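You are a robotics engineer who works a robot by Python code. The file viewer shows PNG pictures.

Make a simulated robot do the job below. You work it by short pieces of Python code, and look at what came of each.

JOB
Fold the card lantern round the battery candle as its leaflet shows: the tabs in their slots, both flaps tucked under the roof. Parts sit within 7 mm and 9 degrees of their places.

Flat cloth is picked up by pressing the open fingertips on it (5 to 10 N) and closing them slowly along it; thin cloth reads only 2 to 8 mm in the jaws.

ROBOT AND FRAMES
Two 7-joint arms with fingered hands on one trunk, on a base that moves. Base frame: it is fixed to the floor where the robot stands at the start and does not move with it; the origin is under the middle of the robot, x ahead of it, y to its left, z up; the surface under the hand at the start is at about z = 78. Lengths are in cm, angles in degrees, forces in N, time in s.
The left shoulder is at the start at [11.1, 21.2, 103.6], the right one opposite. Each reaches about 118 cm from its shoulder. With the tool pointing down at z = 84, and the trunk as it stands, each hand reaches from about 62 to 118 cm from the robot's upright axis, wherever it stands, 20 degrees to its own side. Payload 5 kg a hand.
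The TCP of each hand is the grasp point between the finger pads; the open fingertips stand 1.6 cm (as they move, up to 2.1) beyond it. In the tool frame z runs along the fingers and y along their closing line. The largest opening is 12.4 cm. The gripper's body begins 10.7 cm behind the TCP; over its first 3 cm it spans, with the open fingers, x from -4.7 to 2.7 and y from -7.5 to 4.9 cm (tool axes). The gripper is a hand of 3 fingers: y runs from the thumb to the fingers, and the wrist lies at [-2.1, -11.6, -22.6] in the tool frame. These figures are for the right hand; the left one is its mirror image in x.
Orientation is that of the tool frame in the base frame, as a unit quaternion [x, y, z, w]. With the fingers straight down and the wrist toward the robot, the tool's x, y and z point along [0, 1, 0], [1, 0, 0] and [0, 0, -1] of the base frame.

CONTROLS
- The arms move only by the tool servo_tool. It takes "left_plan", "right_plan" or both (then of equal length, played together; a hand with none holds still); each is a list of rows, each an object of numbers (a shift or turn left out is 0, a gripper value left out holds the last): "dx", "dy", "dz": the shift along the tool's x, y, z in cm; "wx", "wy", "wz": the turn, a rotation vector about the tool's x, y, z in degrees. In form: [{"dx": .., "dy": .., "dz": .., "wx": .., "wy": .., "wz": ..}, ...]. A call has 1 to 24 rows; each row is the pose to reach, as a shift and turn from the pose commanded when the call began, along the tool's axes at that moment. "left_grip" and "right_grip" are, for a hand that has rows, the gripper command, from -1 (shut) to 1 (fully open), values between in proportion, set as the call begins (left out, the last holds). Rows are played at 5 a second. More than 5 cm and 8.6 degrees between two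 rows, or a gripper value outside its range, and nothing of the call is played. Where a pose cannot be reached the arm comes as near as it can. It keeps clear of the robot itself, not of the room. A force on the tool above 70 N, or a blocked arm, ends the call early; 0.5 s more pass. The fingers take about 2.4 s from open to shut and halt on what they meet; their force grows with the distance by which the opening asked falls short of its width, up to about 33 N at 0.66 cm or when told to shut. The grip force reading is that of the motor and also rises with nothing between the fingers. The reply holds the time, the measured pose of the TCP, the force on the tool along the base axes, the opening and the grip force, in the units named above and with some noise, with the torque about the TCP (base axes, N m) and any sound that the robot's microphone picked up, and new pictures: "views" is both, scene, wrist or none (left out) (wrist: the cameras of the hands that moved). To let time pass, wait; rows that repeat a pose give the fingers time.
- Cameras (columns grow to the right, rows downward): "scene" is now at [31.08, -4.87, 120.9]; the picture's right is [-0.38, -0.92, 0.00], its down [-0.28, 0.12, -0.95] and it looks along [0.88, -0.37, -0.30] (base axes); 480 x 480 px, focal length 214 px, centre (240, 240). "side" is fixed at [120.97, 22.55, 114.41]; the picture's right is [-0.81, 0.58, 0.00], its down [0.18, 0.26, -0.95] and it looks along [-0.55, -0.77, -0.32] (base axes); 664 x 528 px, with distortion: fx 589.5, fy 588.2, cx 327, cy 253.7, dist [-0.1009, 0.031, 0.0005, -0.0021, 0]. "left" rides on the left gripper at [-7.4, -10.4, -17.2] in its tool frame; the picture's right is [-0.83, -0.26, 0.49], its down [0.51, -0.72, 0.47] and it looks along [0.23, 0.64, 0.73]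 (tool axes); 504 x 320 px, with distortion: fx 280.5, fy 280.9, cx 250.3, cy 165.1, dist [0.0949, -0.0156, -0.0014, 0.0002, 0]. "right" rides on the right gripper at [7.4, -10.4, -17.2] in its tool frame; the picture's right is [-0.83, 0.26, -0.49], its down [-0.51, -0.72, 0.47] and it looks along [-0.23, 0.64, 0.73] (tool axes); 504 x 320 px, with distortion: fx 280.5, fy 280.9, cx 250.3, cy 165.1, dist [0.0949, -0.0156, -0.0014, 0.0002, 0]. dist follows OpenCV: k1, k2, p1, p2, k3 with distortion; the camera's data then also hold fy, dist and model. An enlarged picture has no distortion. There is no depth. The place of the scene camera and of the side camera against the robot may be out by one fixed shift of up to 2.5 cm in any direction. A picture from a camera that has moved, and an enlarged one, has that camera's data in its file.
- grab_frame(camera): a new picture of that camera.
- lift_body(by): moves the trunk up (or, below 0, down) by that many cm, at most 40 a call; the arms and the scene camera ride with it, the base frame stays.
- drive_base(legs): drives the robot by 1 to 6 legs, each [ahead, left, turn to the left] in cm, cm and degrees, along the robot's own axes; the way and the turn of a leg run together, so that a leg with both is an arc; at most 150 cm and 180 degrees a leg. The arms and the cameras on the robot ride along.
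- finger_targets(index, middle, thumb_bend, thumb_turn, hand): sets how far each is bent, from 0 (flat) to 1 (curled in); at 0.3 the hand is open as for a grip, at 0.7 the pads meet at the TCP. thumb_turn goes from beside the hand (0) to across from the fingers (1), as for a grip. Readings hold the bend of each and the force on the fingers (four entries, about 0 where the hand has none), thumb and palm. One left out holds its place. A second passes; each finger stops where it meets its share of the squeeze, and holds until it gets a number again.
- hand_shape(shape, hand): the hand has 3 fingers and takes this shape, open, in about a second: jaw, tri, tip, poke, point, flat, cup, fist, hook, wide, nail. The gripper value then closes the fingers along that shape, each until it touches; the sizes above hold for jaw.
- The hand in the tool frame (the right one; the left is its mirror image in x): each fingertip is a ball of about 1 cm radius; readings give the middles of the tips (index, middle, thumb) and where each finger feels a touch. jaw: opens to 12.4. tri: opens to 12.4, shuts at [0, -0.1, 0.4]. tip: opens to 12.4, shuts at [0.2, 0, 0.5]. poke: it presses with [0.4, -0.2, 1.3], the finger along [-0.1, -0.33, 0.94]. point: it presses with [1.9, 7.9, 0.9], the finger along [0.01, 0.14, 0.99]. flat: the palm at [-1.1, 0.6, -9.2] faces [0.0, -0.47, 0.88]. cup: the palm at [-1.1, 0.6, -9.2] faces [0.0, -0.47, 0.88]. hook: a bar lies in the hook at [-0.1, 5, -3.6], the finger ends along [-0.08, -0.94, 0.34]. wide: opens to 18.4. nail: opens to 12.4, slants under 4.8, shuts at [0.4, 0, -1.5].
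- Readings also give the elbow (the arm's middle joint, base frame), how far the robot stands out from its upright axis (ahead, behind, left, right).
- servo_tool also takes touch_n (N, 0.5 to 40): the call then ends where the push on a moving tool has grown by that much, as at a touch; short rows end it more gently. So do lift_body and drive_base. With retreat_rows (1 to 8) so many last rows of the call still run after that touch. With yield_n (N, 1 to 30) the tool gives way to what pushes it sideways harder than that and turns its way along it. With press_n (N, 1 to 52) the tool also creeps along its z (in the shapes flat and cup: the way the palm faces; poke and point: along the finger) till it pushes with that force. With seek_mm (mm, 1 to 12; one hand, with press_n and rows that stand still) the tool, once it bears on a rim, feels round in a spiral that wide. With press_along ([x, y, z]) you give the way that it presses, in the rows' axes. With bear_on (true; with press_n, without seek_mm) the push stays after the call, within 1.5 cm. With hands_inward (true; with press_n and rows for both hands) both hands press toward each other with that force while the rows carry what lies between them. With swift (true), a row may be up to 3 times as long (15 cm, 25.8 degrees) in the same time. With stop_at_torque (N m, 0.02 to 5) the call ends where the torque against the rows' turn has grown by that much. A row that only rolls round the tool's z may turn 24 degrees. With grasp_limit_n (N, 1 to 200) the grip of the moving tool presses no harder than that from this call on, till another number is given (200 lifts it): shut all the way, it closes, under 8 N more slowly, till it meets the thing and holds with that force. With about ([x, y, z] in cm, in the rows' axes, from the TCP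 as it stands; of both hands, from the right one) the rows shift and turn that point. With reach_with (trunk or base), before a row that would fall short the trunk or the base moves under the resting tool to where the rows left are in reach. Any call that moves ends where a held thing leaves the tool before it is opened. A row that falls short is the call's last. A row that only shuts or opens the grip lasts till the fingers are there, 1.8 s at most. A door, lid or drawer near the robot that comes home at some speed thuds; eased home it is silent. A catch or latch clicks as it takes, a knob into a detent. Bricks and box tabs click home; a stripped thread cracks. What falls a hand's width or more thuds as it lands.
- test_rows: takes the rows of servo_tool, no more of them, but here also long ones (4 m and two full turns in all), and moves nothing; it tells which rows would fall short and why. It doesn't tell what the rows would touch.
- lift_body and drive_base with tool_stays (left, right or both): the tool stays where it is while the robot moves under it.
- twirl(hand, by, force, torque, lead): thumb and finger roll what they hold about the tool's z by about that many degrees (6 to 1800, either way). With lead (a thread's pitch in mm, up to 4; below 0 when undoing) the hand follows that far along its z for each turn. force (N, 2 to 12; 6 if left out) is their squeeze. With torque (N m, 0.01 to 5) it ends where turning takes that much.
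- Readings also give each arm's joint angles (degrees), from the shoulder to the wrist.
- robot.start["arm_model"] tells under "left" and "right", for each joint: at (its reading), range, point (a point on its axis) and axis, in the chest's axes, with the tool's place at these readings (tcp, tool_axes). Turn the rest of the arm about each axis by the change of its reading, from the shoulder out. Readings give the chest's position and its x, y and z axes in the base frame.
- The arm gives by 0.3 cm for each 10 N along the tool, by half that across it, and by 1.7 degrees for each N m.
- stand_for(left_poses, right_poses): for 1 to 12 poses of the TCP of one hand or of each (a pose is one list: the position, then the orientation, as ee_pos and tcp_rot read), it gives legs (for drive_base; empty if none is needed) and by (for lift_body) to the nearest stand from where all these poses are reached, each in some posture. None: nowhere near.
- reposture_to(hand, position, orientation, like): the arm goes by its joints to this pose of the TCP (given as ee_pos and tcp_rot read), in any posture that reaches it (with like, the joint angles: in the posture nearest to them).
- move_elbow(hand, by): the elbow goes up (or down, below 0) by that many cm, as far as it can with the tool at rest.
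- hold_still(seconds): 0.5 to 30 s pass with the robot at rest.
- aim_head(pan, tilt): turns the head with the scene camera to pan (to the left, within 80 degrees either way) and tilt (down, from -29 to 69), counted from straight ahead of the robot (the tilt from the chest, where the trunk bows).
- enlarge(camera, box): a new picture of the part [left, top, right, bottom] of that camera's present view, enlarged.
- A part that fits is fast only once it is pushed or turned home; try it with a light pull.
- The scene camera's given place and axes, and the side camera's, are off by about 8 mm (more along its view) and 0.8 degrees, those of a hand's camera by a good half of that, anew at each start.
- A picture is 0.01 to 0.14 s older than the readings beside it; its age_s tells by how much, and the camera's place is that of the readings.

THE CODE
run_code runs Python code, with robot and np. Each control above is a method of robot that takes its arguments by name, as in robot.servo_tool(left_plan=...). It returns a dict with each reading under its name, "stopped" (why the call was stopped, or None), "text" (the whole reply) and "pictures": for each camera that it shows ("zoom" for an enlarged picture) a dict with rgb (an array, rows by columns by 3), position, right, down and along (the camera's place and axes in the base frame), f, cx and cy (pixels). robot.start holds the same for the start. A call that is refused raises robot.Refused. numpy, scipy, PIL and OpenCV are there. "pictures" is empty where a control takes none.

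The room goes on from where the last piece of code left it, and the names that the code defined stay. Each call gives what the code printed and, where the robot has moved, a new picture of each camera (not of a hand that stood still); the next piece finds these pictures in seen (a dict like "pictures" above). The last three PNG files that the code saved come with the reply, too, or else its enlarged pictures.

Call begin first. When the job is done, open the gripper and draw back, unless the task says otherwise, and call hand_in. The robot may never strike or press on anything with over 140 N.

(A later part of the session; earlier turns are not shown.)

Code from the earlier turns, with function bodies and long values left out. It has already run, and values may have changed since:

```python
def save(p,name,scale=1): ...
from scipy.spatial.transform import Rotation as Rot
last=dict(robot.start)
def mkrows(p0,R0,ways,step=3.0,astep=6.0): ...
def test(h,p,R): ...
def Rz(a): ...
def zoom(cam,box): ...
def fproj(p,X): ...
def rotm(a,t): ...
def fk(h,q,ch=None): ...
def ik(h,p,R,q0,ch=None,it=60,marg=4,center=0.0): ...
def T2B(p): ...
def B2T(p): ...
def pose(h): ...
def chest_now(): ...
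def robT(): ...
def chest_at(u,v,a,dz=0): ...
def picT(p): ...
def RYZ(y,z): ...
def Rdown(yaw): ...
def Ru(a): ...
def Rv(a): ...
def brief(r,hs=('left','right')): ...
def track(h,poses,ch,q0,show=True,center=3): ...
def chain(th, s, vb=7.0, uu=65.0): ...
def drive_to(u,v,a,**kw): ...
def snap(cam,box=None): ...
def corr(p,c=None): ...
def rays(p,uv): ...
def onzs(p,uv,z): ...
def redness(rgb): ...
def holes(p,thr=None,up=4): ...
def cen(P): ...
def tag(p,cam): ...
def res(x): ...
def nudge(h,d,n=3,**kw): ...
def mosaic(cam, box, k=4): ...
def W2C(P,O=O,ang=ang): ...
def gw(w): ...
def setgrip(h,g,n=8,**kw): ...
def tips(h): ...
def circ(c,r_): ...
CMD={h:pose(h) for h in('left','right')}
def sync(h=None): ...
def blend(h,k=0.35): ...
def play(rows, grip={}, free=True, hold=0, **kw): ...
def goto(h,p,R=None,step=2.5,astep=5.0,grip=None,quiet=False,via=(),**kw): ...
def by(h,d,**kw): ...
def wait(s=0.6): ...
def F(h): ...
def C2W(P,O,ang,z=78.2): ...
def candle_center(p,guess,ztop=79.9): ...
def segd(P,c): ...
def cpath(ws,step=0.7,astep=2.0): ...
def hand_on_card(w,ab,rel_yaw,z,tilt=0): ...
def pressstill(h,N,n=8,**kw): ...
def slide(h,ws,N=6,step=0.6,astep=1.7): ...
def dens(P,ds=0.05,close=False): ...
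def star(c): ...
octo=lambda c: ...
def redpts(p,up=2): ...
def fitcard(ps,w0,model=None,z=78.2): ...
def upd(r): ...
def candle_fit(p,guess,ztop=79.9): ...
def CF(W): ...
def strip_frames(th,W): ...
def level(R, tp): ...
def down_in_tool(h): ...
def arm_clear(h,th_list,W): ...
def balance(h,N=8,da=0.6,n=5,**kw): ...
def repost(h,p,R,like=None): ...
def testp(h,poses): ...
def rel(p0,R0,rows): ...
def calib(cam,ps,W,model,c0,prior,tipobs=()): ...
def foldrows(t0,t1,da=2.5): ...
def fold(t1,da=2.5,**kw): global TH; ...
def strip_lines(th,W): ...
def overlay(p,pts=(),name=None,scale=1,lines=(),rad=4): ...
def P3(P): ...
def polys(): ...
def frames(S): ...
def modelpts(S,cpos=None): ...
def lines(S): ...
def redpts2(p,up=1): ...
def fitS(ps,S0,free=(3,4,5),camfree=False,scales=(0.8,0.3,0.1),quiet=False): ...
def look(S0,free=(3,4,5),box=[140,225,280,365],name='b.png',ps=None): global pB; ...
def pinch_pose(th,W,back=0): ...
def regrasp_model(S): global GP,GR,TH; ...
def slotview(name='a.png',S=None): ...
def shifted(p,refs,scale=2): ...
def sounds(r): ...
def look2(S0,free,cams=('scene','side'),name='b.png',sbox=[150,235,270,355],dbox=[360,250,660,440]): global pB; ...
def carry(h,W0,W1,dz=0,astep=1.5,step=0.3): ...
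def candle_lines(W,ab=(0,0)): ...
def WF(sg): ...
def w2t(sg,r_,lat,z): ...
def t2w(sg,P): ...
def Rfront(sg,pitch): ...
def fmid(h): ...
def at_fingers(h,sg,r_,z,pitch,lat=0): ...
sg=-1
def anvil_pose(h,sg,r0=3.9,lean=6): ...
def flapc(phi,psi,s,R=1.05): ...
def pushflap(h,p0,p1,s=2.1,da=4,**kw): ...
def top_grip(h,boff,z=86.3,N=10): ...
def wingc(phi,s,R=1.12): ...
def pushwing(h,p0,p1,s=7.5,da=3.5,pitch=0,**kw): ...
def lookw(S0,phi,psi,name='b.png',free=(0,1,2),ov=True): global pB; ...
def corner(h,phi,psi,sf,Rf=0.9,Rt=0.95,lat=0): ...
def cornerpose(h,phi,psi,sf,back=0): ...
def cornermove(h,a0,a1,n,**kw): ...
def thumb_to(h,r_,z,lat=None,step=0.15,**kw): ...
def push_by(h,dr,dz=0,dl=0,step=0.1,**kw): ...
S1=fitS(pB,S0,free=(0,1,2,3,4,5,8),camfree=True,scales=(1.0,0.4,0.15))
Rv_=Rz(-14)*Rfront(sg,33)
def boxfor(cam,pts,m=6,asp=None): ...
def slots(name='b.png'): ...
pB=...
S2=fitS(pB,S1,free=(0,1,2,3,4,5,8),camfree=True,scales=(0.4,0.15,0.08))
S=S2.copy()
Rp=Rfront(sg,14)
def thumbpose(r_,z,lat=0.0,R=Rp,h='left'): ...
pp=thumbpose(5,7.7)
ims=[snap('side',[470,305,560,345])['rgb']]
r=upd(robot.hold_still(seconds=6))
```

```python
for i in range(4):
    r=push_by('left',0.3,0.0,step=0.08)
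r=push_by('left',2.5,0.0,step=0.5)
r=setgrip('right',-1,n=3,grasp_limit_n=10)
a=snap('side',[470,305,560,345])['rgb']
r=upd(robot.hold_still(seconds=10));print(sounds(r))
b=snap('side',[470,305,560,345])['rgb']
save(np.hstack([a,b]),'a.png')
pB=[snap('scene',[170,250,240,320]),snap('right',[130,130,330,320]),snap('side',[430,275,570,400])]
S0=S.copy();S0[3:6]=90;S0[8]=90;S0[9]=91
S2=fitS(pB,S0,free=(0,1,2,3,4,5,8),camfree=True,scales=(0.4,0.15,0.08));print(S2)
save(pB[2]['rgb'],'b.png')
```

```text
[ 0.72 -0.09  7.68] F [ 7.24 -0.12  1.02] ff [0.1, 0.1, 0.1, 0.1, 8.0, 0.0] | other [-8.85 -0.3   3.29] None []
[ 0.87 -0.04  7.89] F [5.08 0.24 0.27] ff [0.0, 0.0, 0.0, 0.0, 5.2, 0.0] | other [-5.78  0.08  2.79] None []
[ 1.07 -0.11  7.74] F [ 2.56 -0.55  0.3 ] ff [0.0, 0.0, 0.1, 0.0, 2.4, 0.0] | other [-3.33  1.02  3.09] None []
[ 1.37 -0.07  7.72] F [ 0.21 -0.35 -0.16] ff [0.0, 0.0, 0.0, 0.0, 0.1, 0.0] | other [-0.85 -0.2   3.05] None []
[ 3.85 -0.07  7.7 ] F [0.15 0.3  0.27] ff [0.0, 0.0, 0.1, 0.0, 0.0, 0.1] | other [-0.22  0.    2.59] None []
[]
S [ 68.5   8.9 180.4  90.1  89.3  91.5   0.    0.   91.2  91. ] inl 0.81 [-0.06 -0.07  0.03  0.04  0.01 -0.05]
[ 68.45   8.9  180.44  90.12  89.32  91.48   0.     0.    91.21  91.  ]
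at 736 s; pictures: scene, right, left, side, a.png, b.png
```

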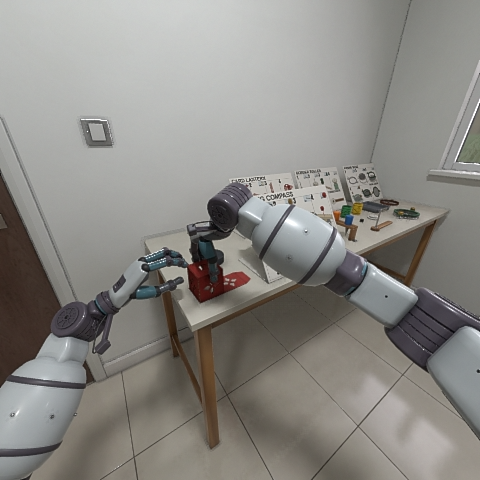

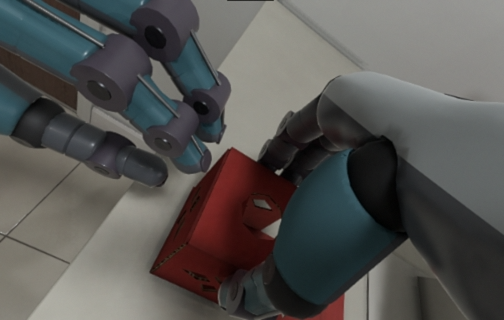

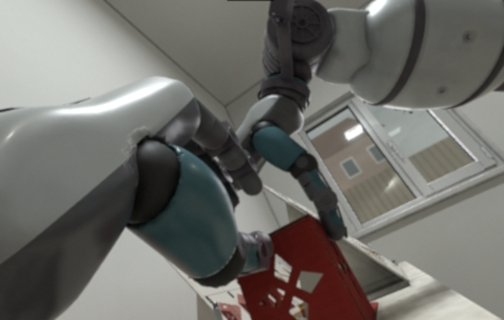

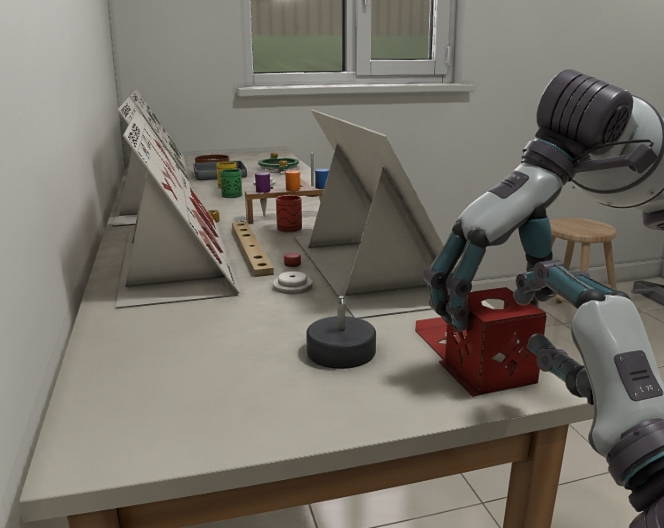

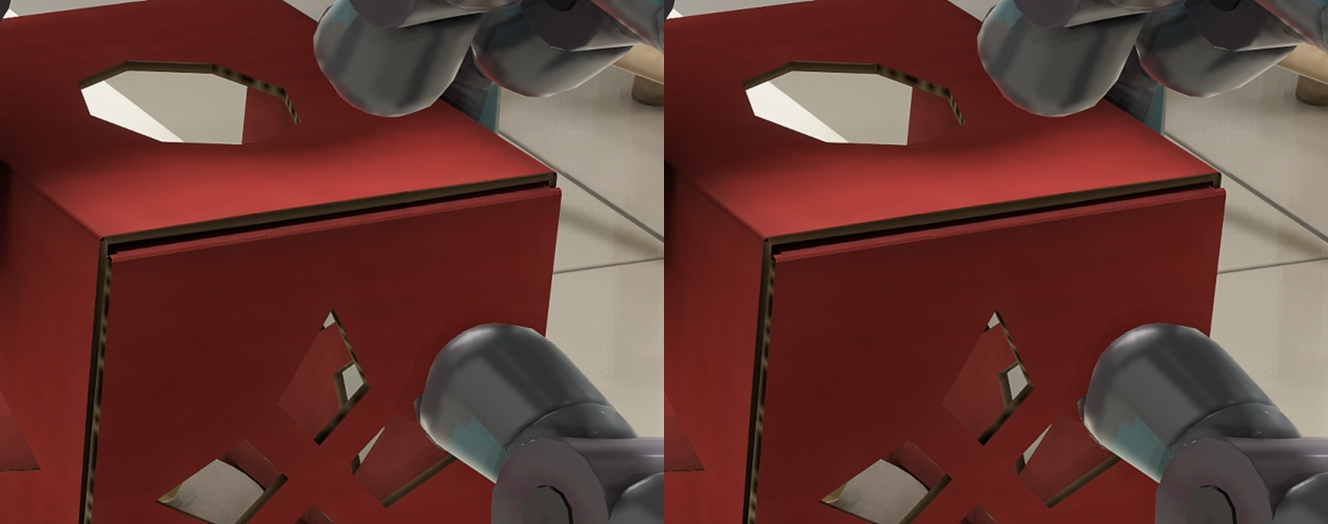

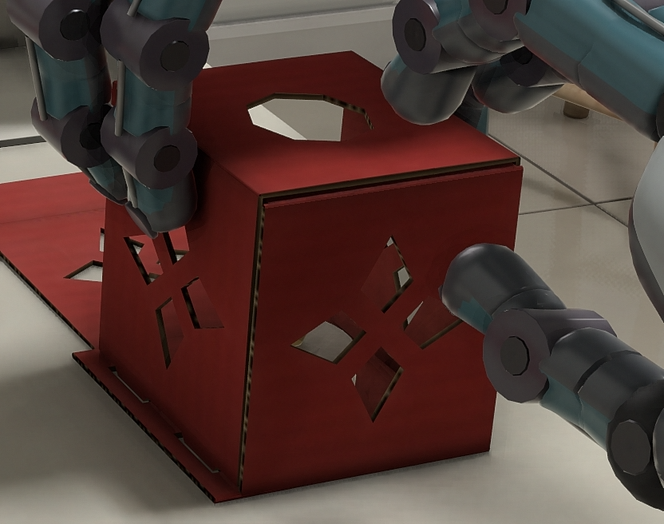

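```python
S=S2.copy();W=S[:3].copy()
r=by('left',[0,8,2],step=2,quiet=True)
r=by('left',[0,14,8],step=3)
r=upd(robot.hand_shape(shape='jaw',hand='left'))
p0,R0=CMD['right'];W1=np.array([67.5,9.7,90.])
ps=[]
for t in np.linspace(0,1,10)[1:]:
    w=W+(W1-W)*t;Rw=Rz(w[2]-W[2]);ps.append((np.r_[w[:2],0]+Rw.apply(p0-np.r_[W[:2],0]),Rw*R0))
r=testp('right',ps)
print(last['right_joint angles'],[j['range'] for j in robot.start['arm_model']['right']['joints']] if 'joints' in robot.start['arm_model']['right'] else robot.start['arm_model']['right'])
```

```text
left T [68.23 38.64 97.84] y [-0.   -0.25  0.97] z [ 0.   -0.97 -0.25] F [-0.18 -0.38 -0.4 ] w 3.88 ff [0.0, 0.0, 0.0, 0.0, 0.0, 0.0] 
   q [39.4, 38.1, 28.0, 113.8, 134.1, -52.6, -60.4] elb [37.18 80.17 67.97]
every row is in reach
right fingertips at the last pose, as now bent (base frame): [[65.4, -18.8, 85.5], [63.0, -18.0, 85.5], [68.0, -9.5, 85.6]]
[111.4, 16.3, -61.7, 91.4, 55.1, -80.6, 28.3] {'at': [27.42, 84.79, 48.83, 109.04, 86.83, -91.57, 15.08], 'range': [[-66.0, 170.0], [-23.0, 147.0], [-147.0, 147.0], [2.0, 144.0], [-164.0, 164.0], [-115.0, 115.0], [-172.0, 172.0]], 'point': [[2.0, -12.8, 0.0], [2.0, -21.17, 0.0], [2.6, -35.47, -1.16], [4.86, -69.06, -0.38], [8.28, -68.84, 13.8], [14.66, -61.03, 42.08], [19.99, -61.03, 40.72]], 'axis': [[0.0, -1.0, 0.0], [-0.8876, 0.0, -0.4606], [0.0418, -0.9959, -0.0806], [-0.9701, -0.0598, 0.2352], [0.2123, 0.2603, 0.9419], [0.0638, -0.9655, 0.2524], [0.9689, -0.0007, -0.2473]], 'slides': [False, False, False, False, False, False, False], 'tcp': [37.79, -58.91, 31.71], 'tool_axes': [[0.0006, 1.0, -0.0004], [0.7806, -0.0002, 0.625], [0.625, -0.0007, -0.7806]]}
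at 740 s; pictures: scene, left, side
```

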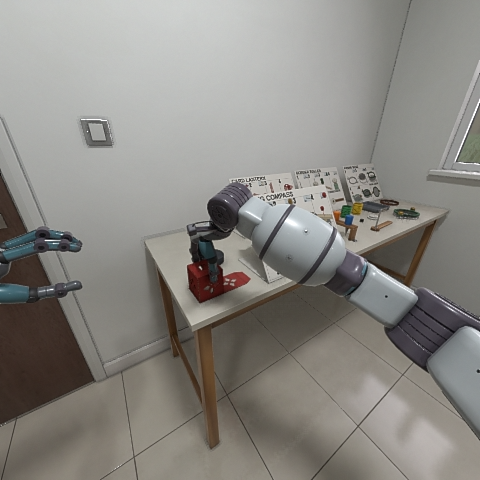

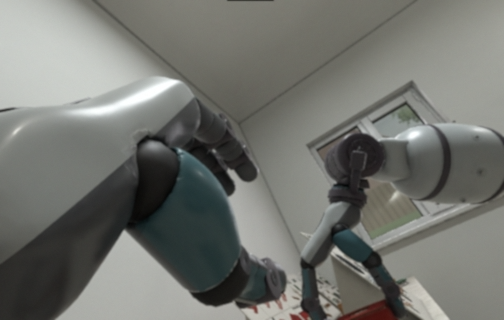

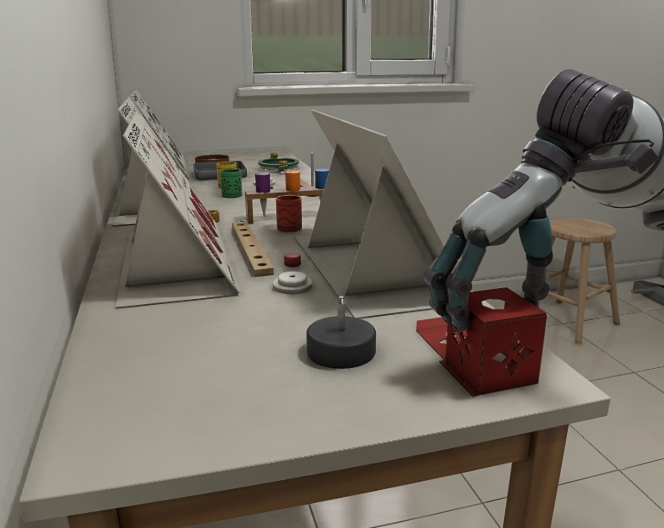

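```python
r=by('right',[0,0,0.7],step=0.08,free=False,hold=2,quiet=True);print(pose('right')[0],F('right'))
Wm=W+(W1-W)*0.5
r=carry('right',W,Wm);print(pose('right')[0])
r=carry('right',Wm,W1);brief(r,['right'])
```

```text
[68.67  8.38 86.78] [-0.51 -0.13 -0.54]
[ 0.05 -0.09 -0.59] None []
[67.86  8.82 86.64]
[ 0.38 -0.01 -0.15] None []
right T [67.07  9.47 86.68] y [-0.01 -1.   -0.  ] z [ 0.  0. -1.] F [-0.22  0.03 -1.  ] w 7.69 ff [6.8, 3.4, 0.0, 0.0, 10.3, 0.1] 
   q [140.5, 2.9, -100.6, 80.1, 75.0, -105.6, 126.7] elb [ 28.34  -3.37 113.95]
at 762 s; pictures: scene, right, left, side
```

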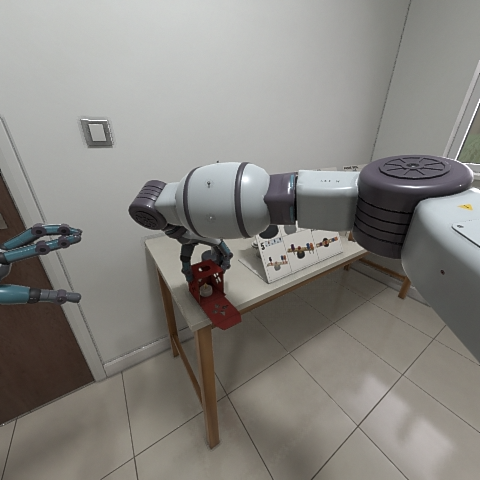

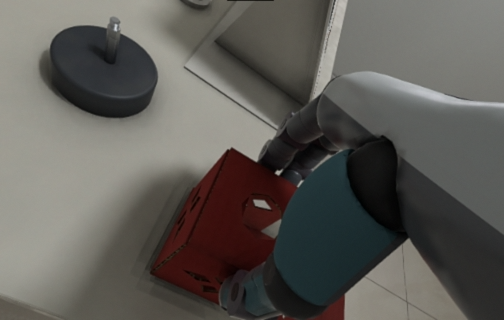

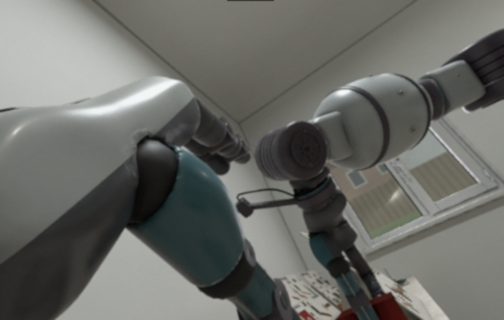

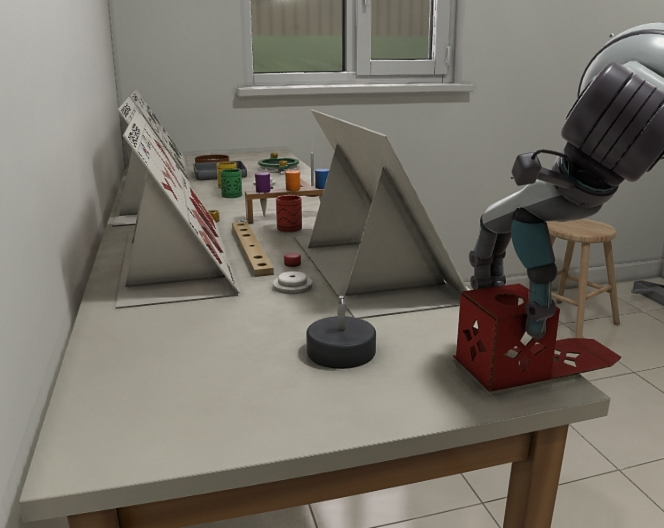

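```python
for i in range(10):
    r=by('right',[0,0,-0.15],step=0.05,free=False,hold=2,quiet=True);print(pose('right')[0],F('right'),sounds(r))
    if F('right')[2]>0.6:break
S0=S.copy();S0[:3]=W1
pB=[snap('scene',[175,250,255,335]),snap('right',[130,130,360,320]),snap('side',[440,275,630,400])]
S=fitS(pB,S0,free=(0,1,2,3,4,5,8),camfree=True,scales=(1,0.4,0.15,0.08));W=S[:3].copy()
overlay(pB[0],[],'a.png',2,lines(S)+candle_lines(W))
```

```text
[67.    9.35 86.51] [-0.48  0.02 -0.36] []
[67.05  9.38 86.37] [ 0.11  0.17 -0.1 ] []
[67.03  9.59 86.15] [0.16 0.22 0.17] []
[67.05  9.45 86.08] [ 0.2  -0.27 -0.12] []
[66.94  9.38 86.03] [0.2  0.52 2.05] []
S [67.3  9.6 89.1 91.  88.7 92.1  0.   0.  91.  91. ] inl 0.80 [ 0.02  0.02 -0.08  0.02  0.14 -0.07]
at 768 s; pictures: scene, right, side, a.png
```

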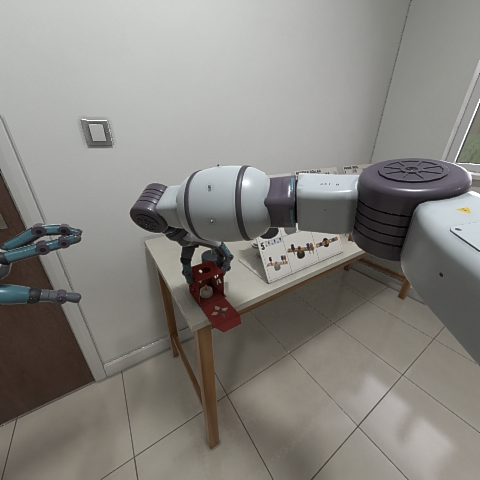

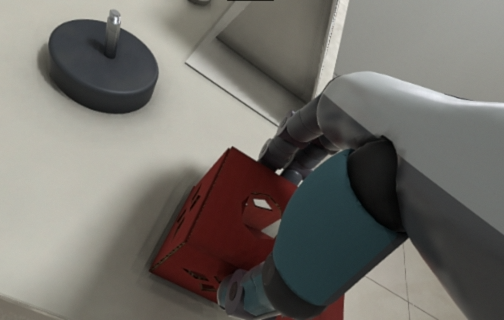

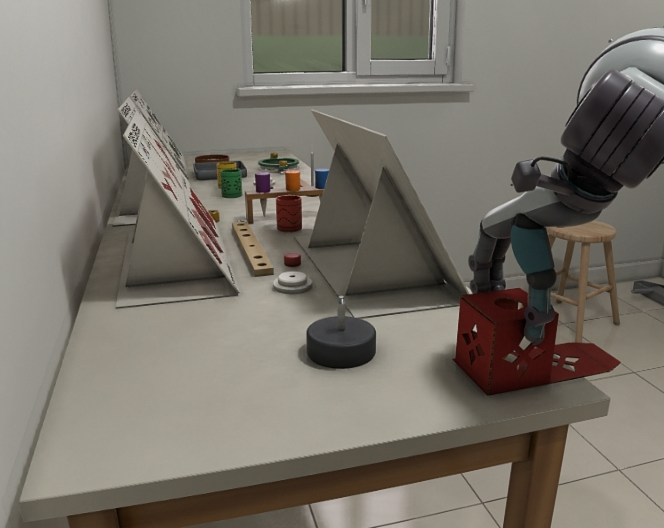

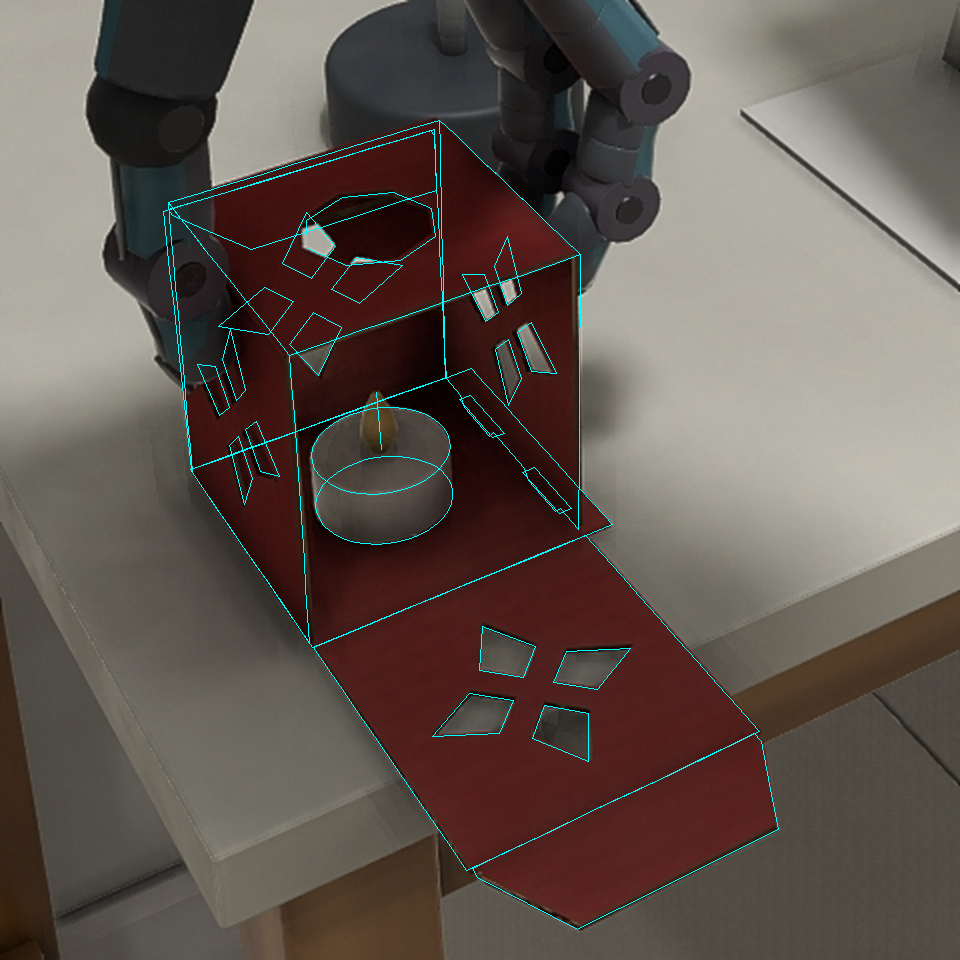

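```python
r=by('right',[0,0,0.12],step=0.06,free=False,hold=2,quiet=True)
r=setgrip('right',gw(8.6),n=5);r=setgrip('right',gw(11),n=6)
r=by('right',[0,0,6],step=1,quiet=True);r=by('right',[0,0,3],step=1.5,quiet=True)
sg=1
ch=chest_now();q0=last['right_joint angles']
pR,RR=pose('right')
Rf0=Rfront(sg,0)
way=[(np.array([56,8,97.]),Rdown(0)),(np.array([46,9.5,90.]),Rfront(sg,45)),(np.array([44,9.9,80.]),Rf0)]
rows=mkrows(*CMD['right'],way,6,15)
out=track('right',rows,ch,q0)
print('work')
poses=[(w2t(sg,11,0,-4.5),Rf0),(w2t(sg,9,0,-1),Rf0),(w2t(sg,5,0,4),Rf0),(w2t(sg,3,0,7),Rfront(sg,17)),(w2t(sg,6,0,6),Rfront(sg,50))]
out=track('right',poses,ch,out[-1][0])
```

```text
[65.5  9.2 95.3] q [ 148.    8.  -99.   86.   77. -102.  115.] err 0.00 elb [ 25.  -6. 120.] wr [ 61.  20. 118.]
[63.9  9.  95.6] q [146.  13. -95.  93.  72. -98. 105.] err 0.00 elb [ 22.  -9. 119.] wr [ 57.  18. 118.]
[62.3  8.8 95.9] q [143.  18. -91.  99.  68. -95.  94.] err 0.00 elb [ 20. -12. 117.] wr [ 54.  16. 118.]
[60.8  8.6 96.2] q [140.  22. -87. 104.  66. -90.  82.] err 0.00 elb [ 17. -15. 114.] wr [ 50.  14. 119.]
[59.2  8.4 96.4] q [136.  26. -82. 107.  66. -86.  69.] err 0.00 elb [ 15. -17. 111.] wr [ 48.  11. 119.]
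[57.6  8.2 96.7] q [133.  30. -77. 109.  68. -82.  55.] err 0.00 elb [ 12. -18. 109.] wr [ 46.   9. 119.]
[56.  8. 97.] q [130.  32. -73. 109.  73. -78.  41.] err 0.00 elb [ 10. -20. 107.] wr [ 44.   6. 120.]
[53.5  8.4 95.2] q [123.  38. -71. 121.  61. -72.  47.] err 0.00 elb [  6. -21. 103.] wr [ 38.   6. 115.]
[51.   8.8 93.5] q [116.  44. -68. 130.  46. -66.  52.] err 0.00 elb [  1. -22.  98.] wr [ 32.   7. 110.]
[48.5  9.1 91.8] q [105.  49. -66. 138.  28. -59.  58.] err 0.00 elb [ -5. -22.  93.] wr [ 26.   7. 104.]
[46.   9.5 90. ] q [ 92.  53. -62. 140.  11. -48.  62.] err 1.90 elb [-10. -21.  87.] wr [23.  6. 98.]
[45.3  9.6 86.7] q [ 67.  50. -52. 140. -24. -36.  72.] err 0.52 elb [-17. -15.  77.] wr [20.  7. 88.]
[44.7  9.8 83.3] q [ 40.  35. -32. 134. -61. -13.  89.] err 0.00 elb [-22.   0.  65.] wr [20.  8. 78.]
[44.   9.9 80. ] q [ 24.  -0.  -8. 123. -51.  31.  63.] err 0.00 elb [-16.  29.  57.] wr [21.  8. 68.]
work
[52.1  9.9 73.6] q [ 31.  -2. -12. 108. -40.  34.  47.] err 0.00 elb [-10.  27.  57.] wr [29.  8. 62.]
[54.1  9.8 77.1] q [ 35.   1. -16. 109. -35.  27.  45.] err 0.00 elb [-9. 23. 57.] wr [31.  8. 66.]
[58.1  9.8 82.1] q [ 42.   3. -20. 110. -33.  19.  44.] err 0.00 elb [-5. 19. 57.] wr [35.  8. 71.]
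[60.1  9.7 85.1] q [ 58.  21. -38. 118. -29. -15.  56.] err 0.00 elb [-5.  1. 63.] wr [35.  8. 81.]
[57.1  9.8 84.1] q [ 87.  37. -59. 127.  12. -52.  50.] err 0.00 elb [ -1. -16.  80.] wr [34.  8. 94.]
at 776 s; pictures: scene, right, side
```

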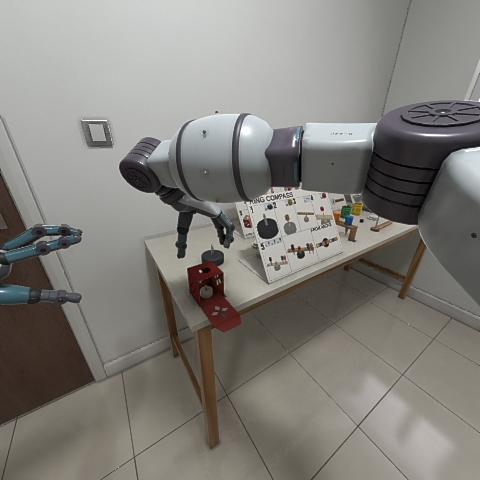

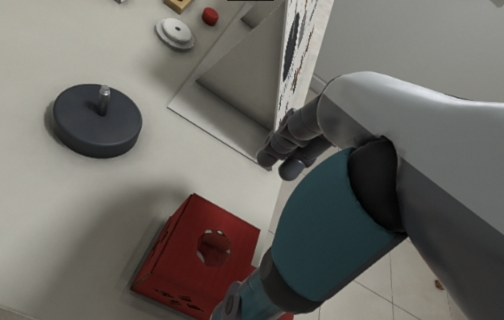

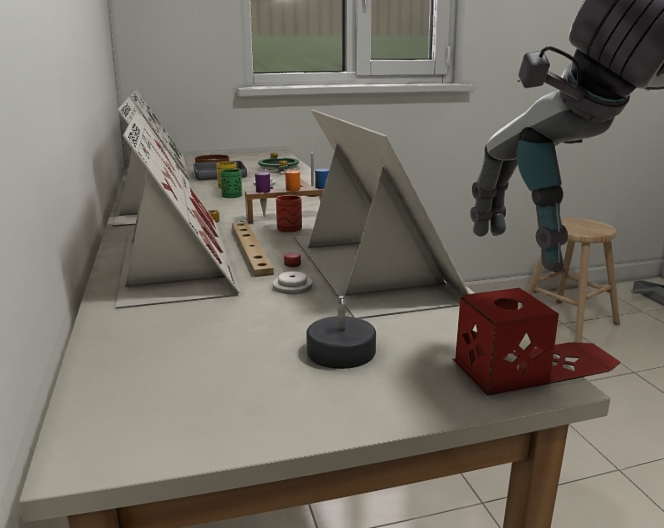

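```python
way=[(np.array([59,8,97.]),Rdown(0)),(np.array([55,9.5,93.]),Rfront(sg,45)),(np.array([51,9.9,88.]),Rfront(sg,10))]
r=goto('right',[47,9.9,84.],Rf0,via=way,step=2,astep=5,grip=gw(4.5))
print(last['right_fingertips'])
ch=chest_now()
tl=np.array(last['left_fingertips']);print(tl)
pa,Ra=anvil_pose('left',sg)
print(pa,Ra.as_matrix().round(2))
way=[(np.array([62,24,102.]),Rz(0)*Rfront(-1,0) if False else Rdown(-90)),(pa+[0,0,14],Ra),(pa,Ra)]
out=track('left',mkrows(*CMD['left'],way,6,15),ch,last['left_joint angles'])
```

```text
right T [46.85  9.89 83.88] y [-0.  0.  1.] z [ 1.   -0.02  0.  ] F [ 0.17 -0.47  0.5 ] w 4.46 ff [0.0, 0.0, 0.0, 0.0, 0.0, 0.1] 
   q [76.9, 48.4, -78.2, 124.3, -95.6, -54.4, 130.8] elb [-12.22 -16.33  77.86]
[[0.89, 3.19, 0.55], [-1.57, 3.17, 0.5], [0.0, -3.32, 0.44]]
[[-0.85  6.93  0.42]
 [ 1.6   7.19  0.48]
 [ 0.05 -7.25  0.12]]
[59.15  9.76 79.57] [[ 0.99 -0.02  0.1 ]
 [-0.02 -1.   -0.03]
 [ 0.1   0.03 -0.99]]
[67.1 36.2 98.5] q [ 43.  43.  26. 117. 120. -55. -46.] err 0.00 elb [40. 81. 71.] wr [69. 62. 98.]
[66.1 33.8 99.2] q [ 48.  51.  21. 119. 111. -57. -33.] err 0.00 elb [45. 83. 76.] wr [ 68.  59. 105.]
[65.1 31.3 99.9] q [ 57.  60.   9. 120. 105. -59. -23.] err 0.00 elb [49. 84. 83.] wr [ 67.  54. 111.]
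[ 64.1  28.9 100.6] q [ 76.  66. -10. 119. 101. -65. -13.] err 0.00 elb [54. 83. 91.] wr [ 66.  49. 116.]
[ 63.   26.4 101.3] q [ 97.  63. -29. 117.  97. -76.  -5.] err 0.00 elb [58. 78. 95.] wr [ 65.  43. 121.]
[ 62.  24. 102.] q [114.  58. -45. 113.  95. -86.   1.] err 0.00 elb [ 61.  72. 100.] wr [ 64.  36. 125.]
[61.1 19.3 99.2] q [116.  55. -51. 113.  91. -81.   2.] err 0.00 elb [ 62.  70. 100.] wr [ 62.  31. 122.]
[60.1 14.5 96.4] q [117.  51. -56. 113.  85. -78.   5.] err 0.00 elb [ 62.  66. 100.] wr [ 61.  27. 119.]
[59.2  9.8 93.6] q [117.  47. -61. 112.  79. -75.   7.] err 0.00 elb [63. 63. 99.] wr [ 59.  22. 116.]
[59.2  9.8 88.9] q [113.  48. -63. 113.  76. -71.   7.] err 0.00 elb [63. 64. 97.] wr [ 59.  22. 111.]
[59.2  9.8 84.2] q [110.  48. -64. 114.  73. -68.   6.] err 0.00 elb [62. 65. 95.] wr [ 59.  22. 107.]
[59.2  9.8 79.6] q [106.  49. -66. 114.  70. -65.   6.] err 0.00 elb [61. 65. 93.] wr [ 59.  22. 102.]
at 784 s; pictures: scene, right, side
```

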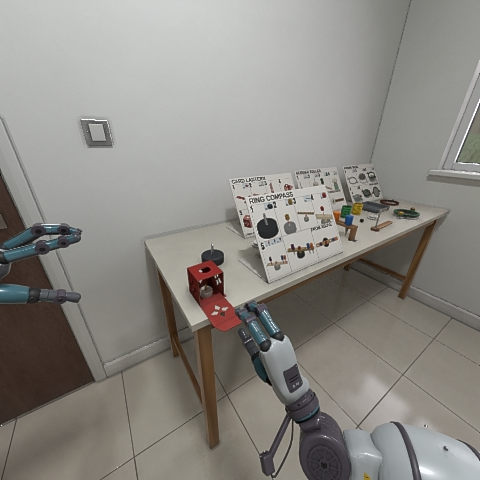

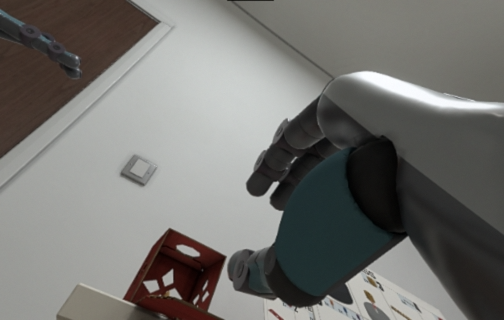

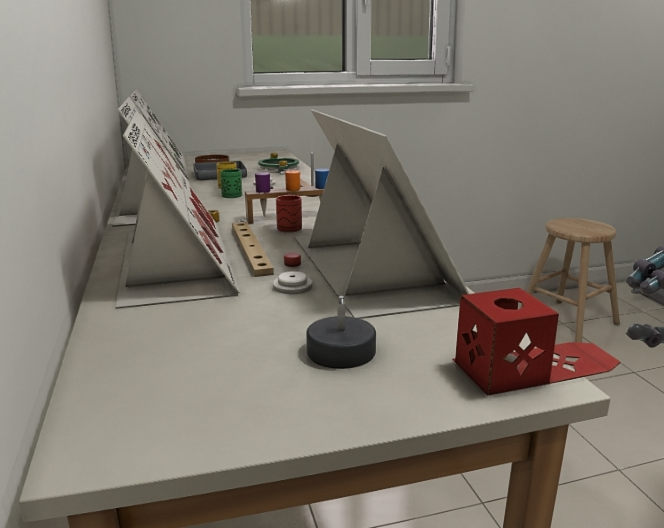

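```python
pB=[snap('scene',[175,250,255,345]),snap('right',[90,210,264,320]),snap('side',[440,275,630,420])]
S=fitS(pB,S,free=(0,1,2,3,4,5,6,7,8),camfree=True,scales=(1,0.4,0.15,0.08));W=S[:3].copy()
ed=[np.stack([np.full(40,58.),np.linspace(-5,18.3,40),np.full(40,78.)],1)]
overlay(pB[0],[],'a.png',2,lines(S)+ed)
overlay(pB[1],[],'b.png',2,[])
overlay(pB[2],[],'c.png',1.5,lines(S)+ed)
```

```text
S [67.3  9.6 89.1 91.1 88.8 92.5  0.2 -2.2 90.9 91. ] inl 0.79 [-0.01  0.   -0.06  0.12  0.13 -0.07]
at 784 s; pictures: a.png, b.png, c.png
```

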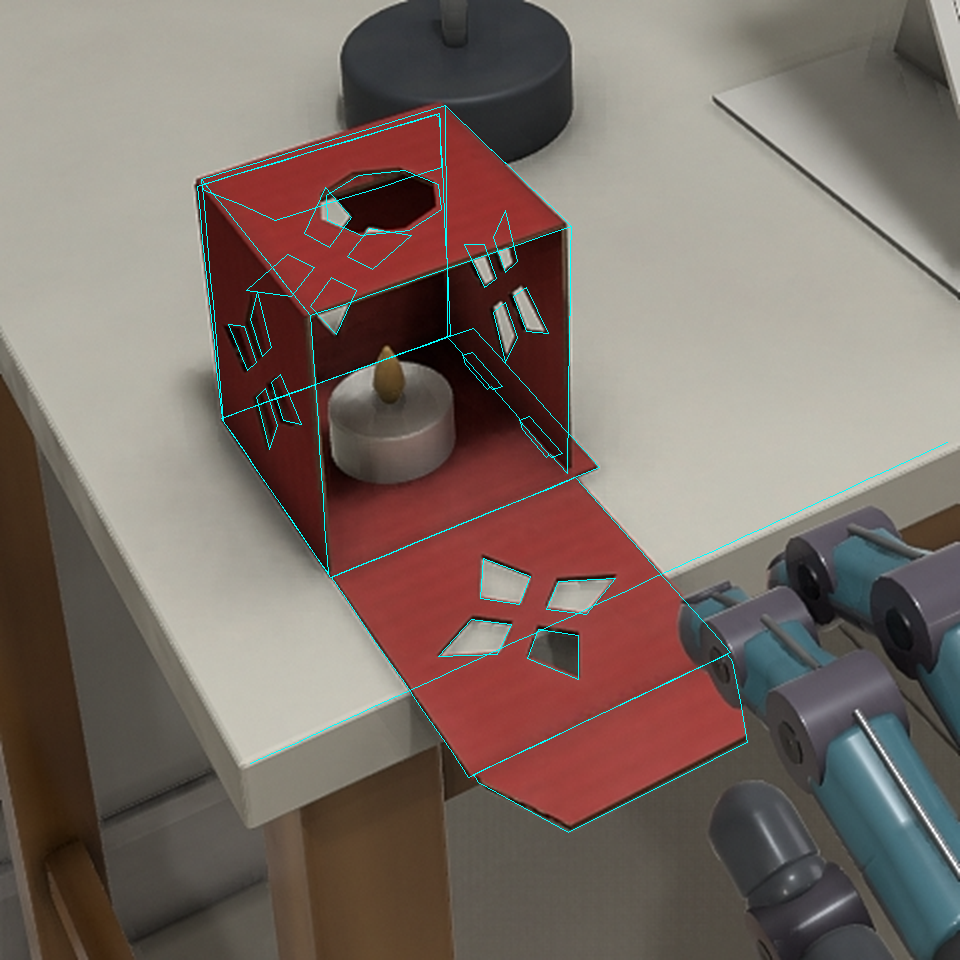

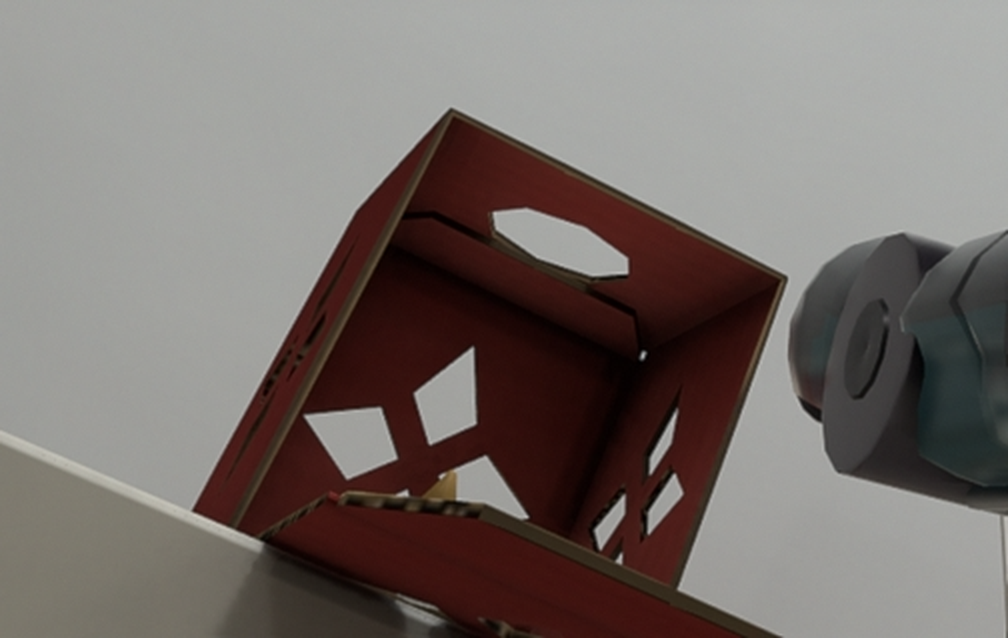

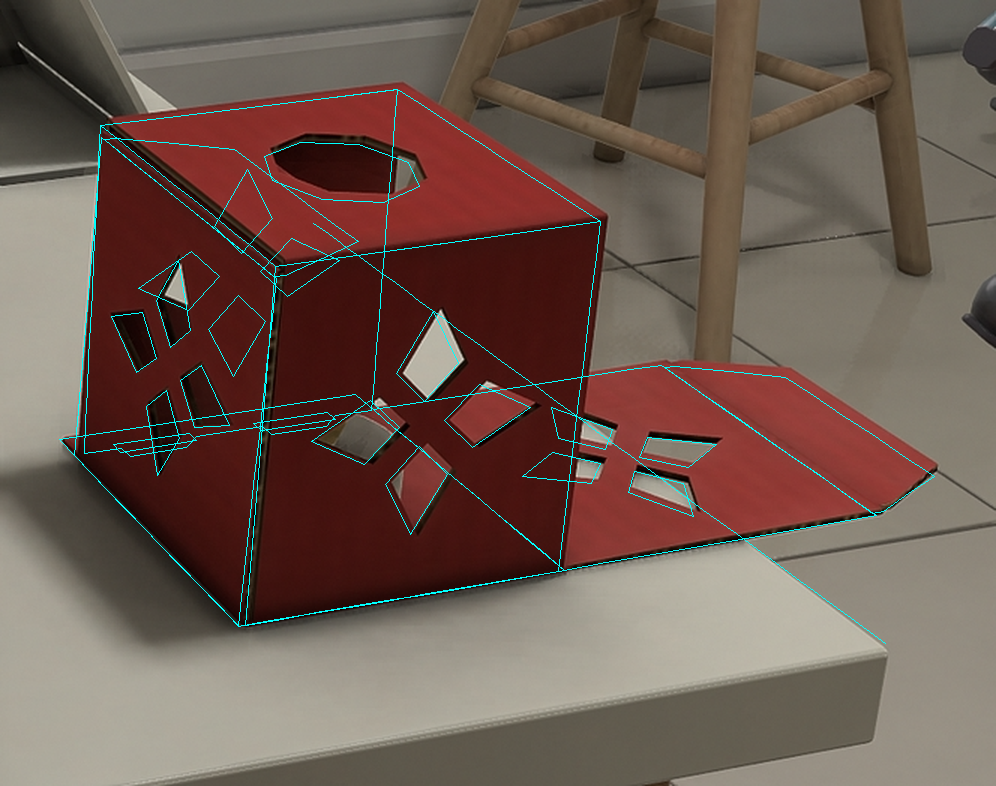

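```python
h='right'
p_,R_=at_fingers(h,sg,15,-3.0,0)
r=goto(h,p_,R_,step=2)
r=goto(h,*at_fingers(h,sg,10.6,-2.8,0),step=1)
print(t2w(sg,tips(h)))
r=setgrip('left',gw(3.1),n=10)
pa,Ra=anvil_pose('left',sg,3.6)
r=goto('left',pa+[0,0,14],Ra,via=[(np.array([62,24,102.]),Rdown(-90))],step=2.5,astep=5)
print(t2w(sg,tips('left')))
```

```text
right T [47.48 10.24 71.98] y [-0. -0.  1.] z [ 1.   -0.02  0.  ] F [0.02 0.54 0.  ] w 4.46 ff [0.1, 0.0, 0.1, 0.0, 0.0, 0.0] 
   q [73.4, 43.9, -84.0, 111.0, -107.1, -62.1, 140.0] elb [-10.95 -13.4   74.67]
right T [51.98 10.12 72.09] y [-0.  0.  1.] z [ 1.   -0.02  0.  ] F [ 0.44 -0.05  0.6 ] w 4.46 ff [0.0, 0.1, 0.0, 0.0, 0.1, 0.1] 
   q [75.2, 39.7, -82.6, 106.7, -105.8, -60.0, 140.7] elb [ -7.62 -12.69  73.7 ]
[[10.48 -1.17 -2.82]
 [10.54  1.29 -2.84]
 [10.59 -0.26 -9.33]]
left T [59.44  9.76 93.8 ] y [-0.02 -1.    0.05] z [ 0.1  -0.06 -0.99] F [ 0.33  0.55 -0.1 ] w 3.08 ff [0.1, 0.0, 0.0, 0.0, 0.1, 0.0] 
   q [106.2, 41.6, -45.9, 112.1, 74.2, -83.2, 4.0] elb [61.85 60.33 92.48]
[[ 4.3   2.55 15.18]
 [ 2.02  2.5  15.54]
 [ 3.49 -2.62 15.18]]
at 797 s; pictures: scene, right, left, side
```

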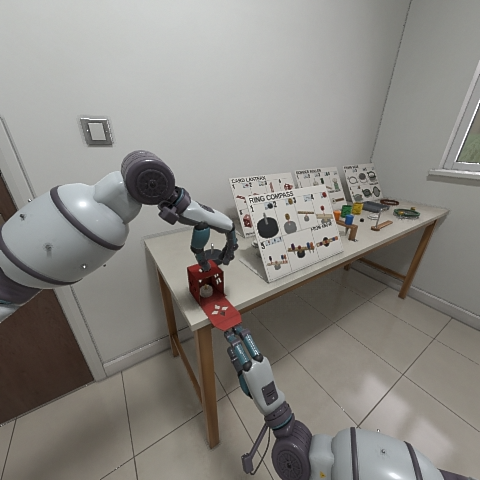

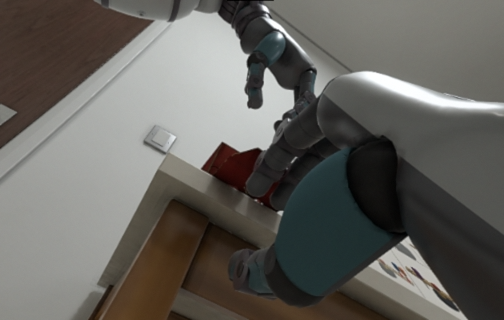

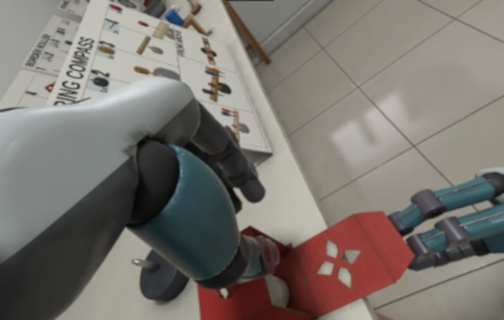

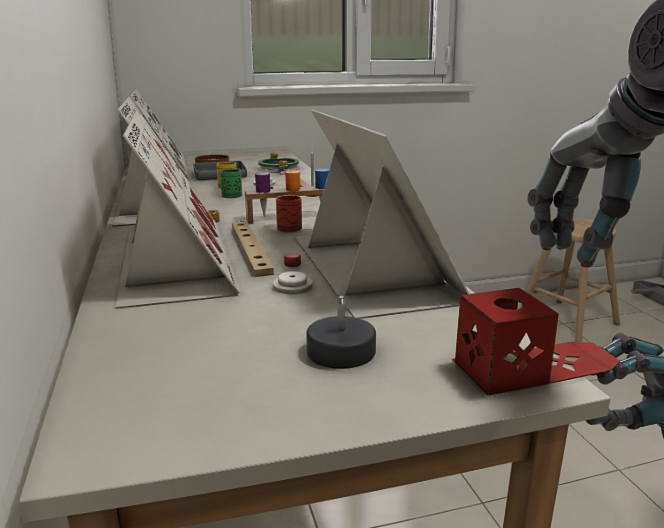

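```python
r=goto('left',pa+[-0.15,0,1.2],Ra,step=0.8,touch_n=2.5,quiet=True);print(r['stopped'],t2w(sg,tips('left')))
if not r['stopped']:
    r=goto('left',pa+[-0.15,0,-0.4],Ra,step=0.1,touch_n=2.0,quiet=True);print(r['stopped'],t2w(sg,tips('left')),last['left_finger forces'],F('left'))
p=snap('scene',[175,250,255,345]);overlay(p,[],'a.png',1.5,[])
```

```text
None [[ 4.52  2.69  2.43]
 [ 2.25  2.63  2.79]
 [ 3.72 -2.48  2.43]]
stopped in row 13 (left hand): the force on the tool changed by as much as was asked; the commanded pose now lies on the row's line, as far along as the tool got [[ 4.48  2.53  1.52]
 [ 2.2   2.48  1.88]
 [ 3.67 -2.64  1.52]] [0.0, 0.1, 0.1, 0.0, 0.4, 0.0] [0.5  0.39 0.3 ]
at 805 s; pictures: scene, right, left, side, a.png
```

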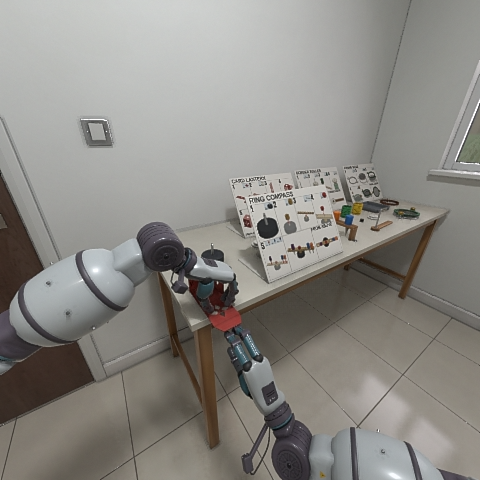

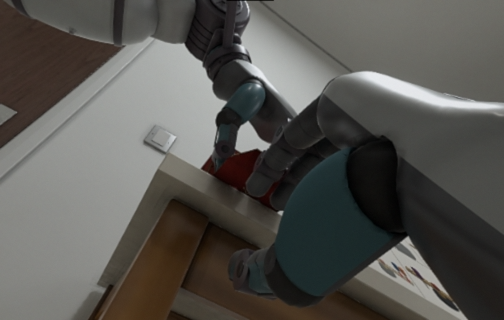

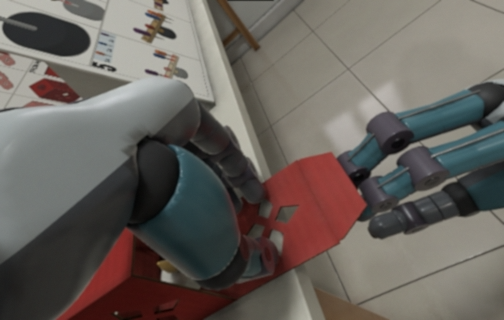

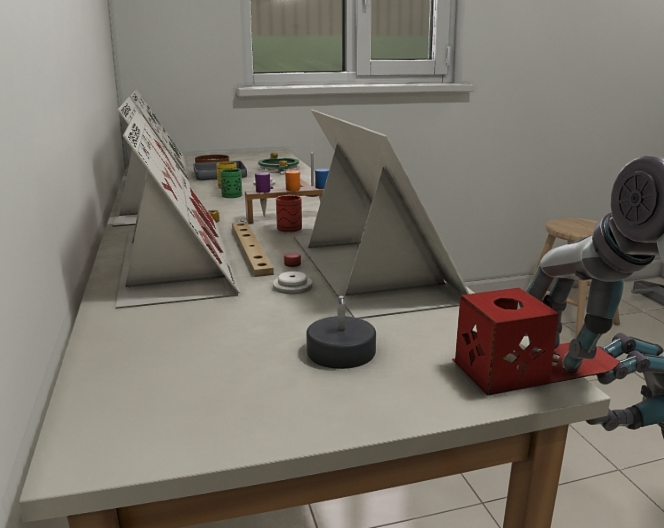

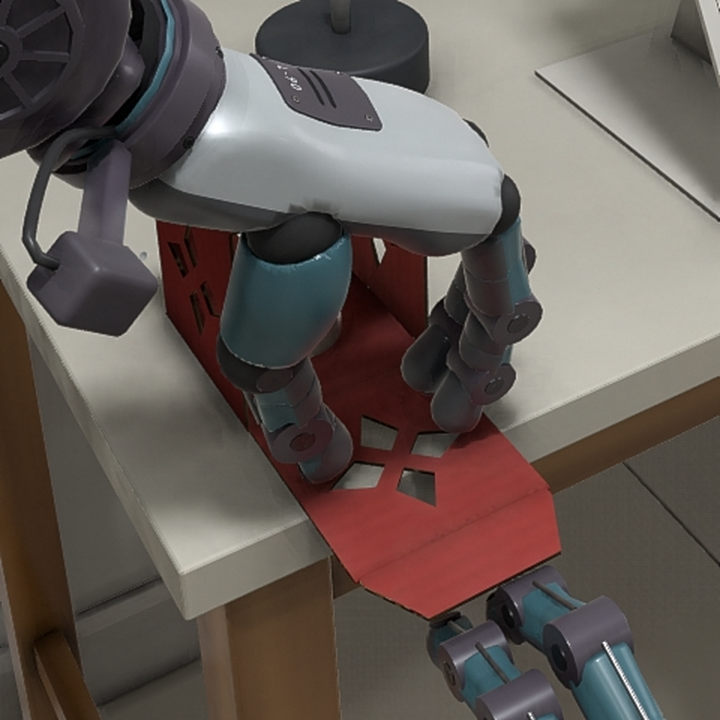

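```python
o,R0=WF(sg);tt=tips('left')[2];p0,Rl=CMD['left']
Q=Rot.from_rotvec(R0.apply([-np.radians(3.3),0,0]))
r=goto('left',tt+Q.apply(p0-tt),Q*Rl,astep=0.8,hold=2,free=False,quiet=True);print(t2w(sg,tips('left')),last['left_finger forces'])
r=pressstill('left',6,n=10,press_along=down_in_tool('left'),bear_on=True);print(t2w(sg,tips('left')))
```

```text
[[ 4.55  2.64  1.07]
 [ 2.27  2.61  1.43]
 [ 3.75 -2.51  1.34]] [1.4, 0.0, 0.0, 0.1, 0.0, 0.1]
[59.26  9.64 79.97] [-0.08  0.08  5.33] [0.05, 0.02, 0.04] [3.1, 0.0, 0.0, 0.0, 3.4, 0.1] ['left_touch: [[-1.42, 2.6, 1.61], -, [-0.55, -3.12, 1.58]]']
[[ 4.59  2.58  1.24]
 [ 2.2   2.6   1.59]
 [ 3.68 -2.52  1.48]]
at 809 s; pictures: scene, right, side
```

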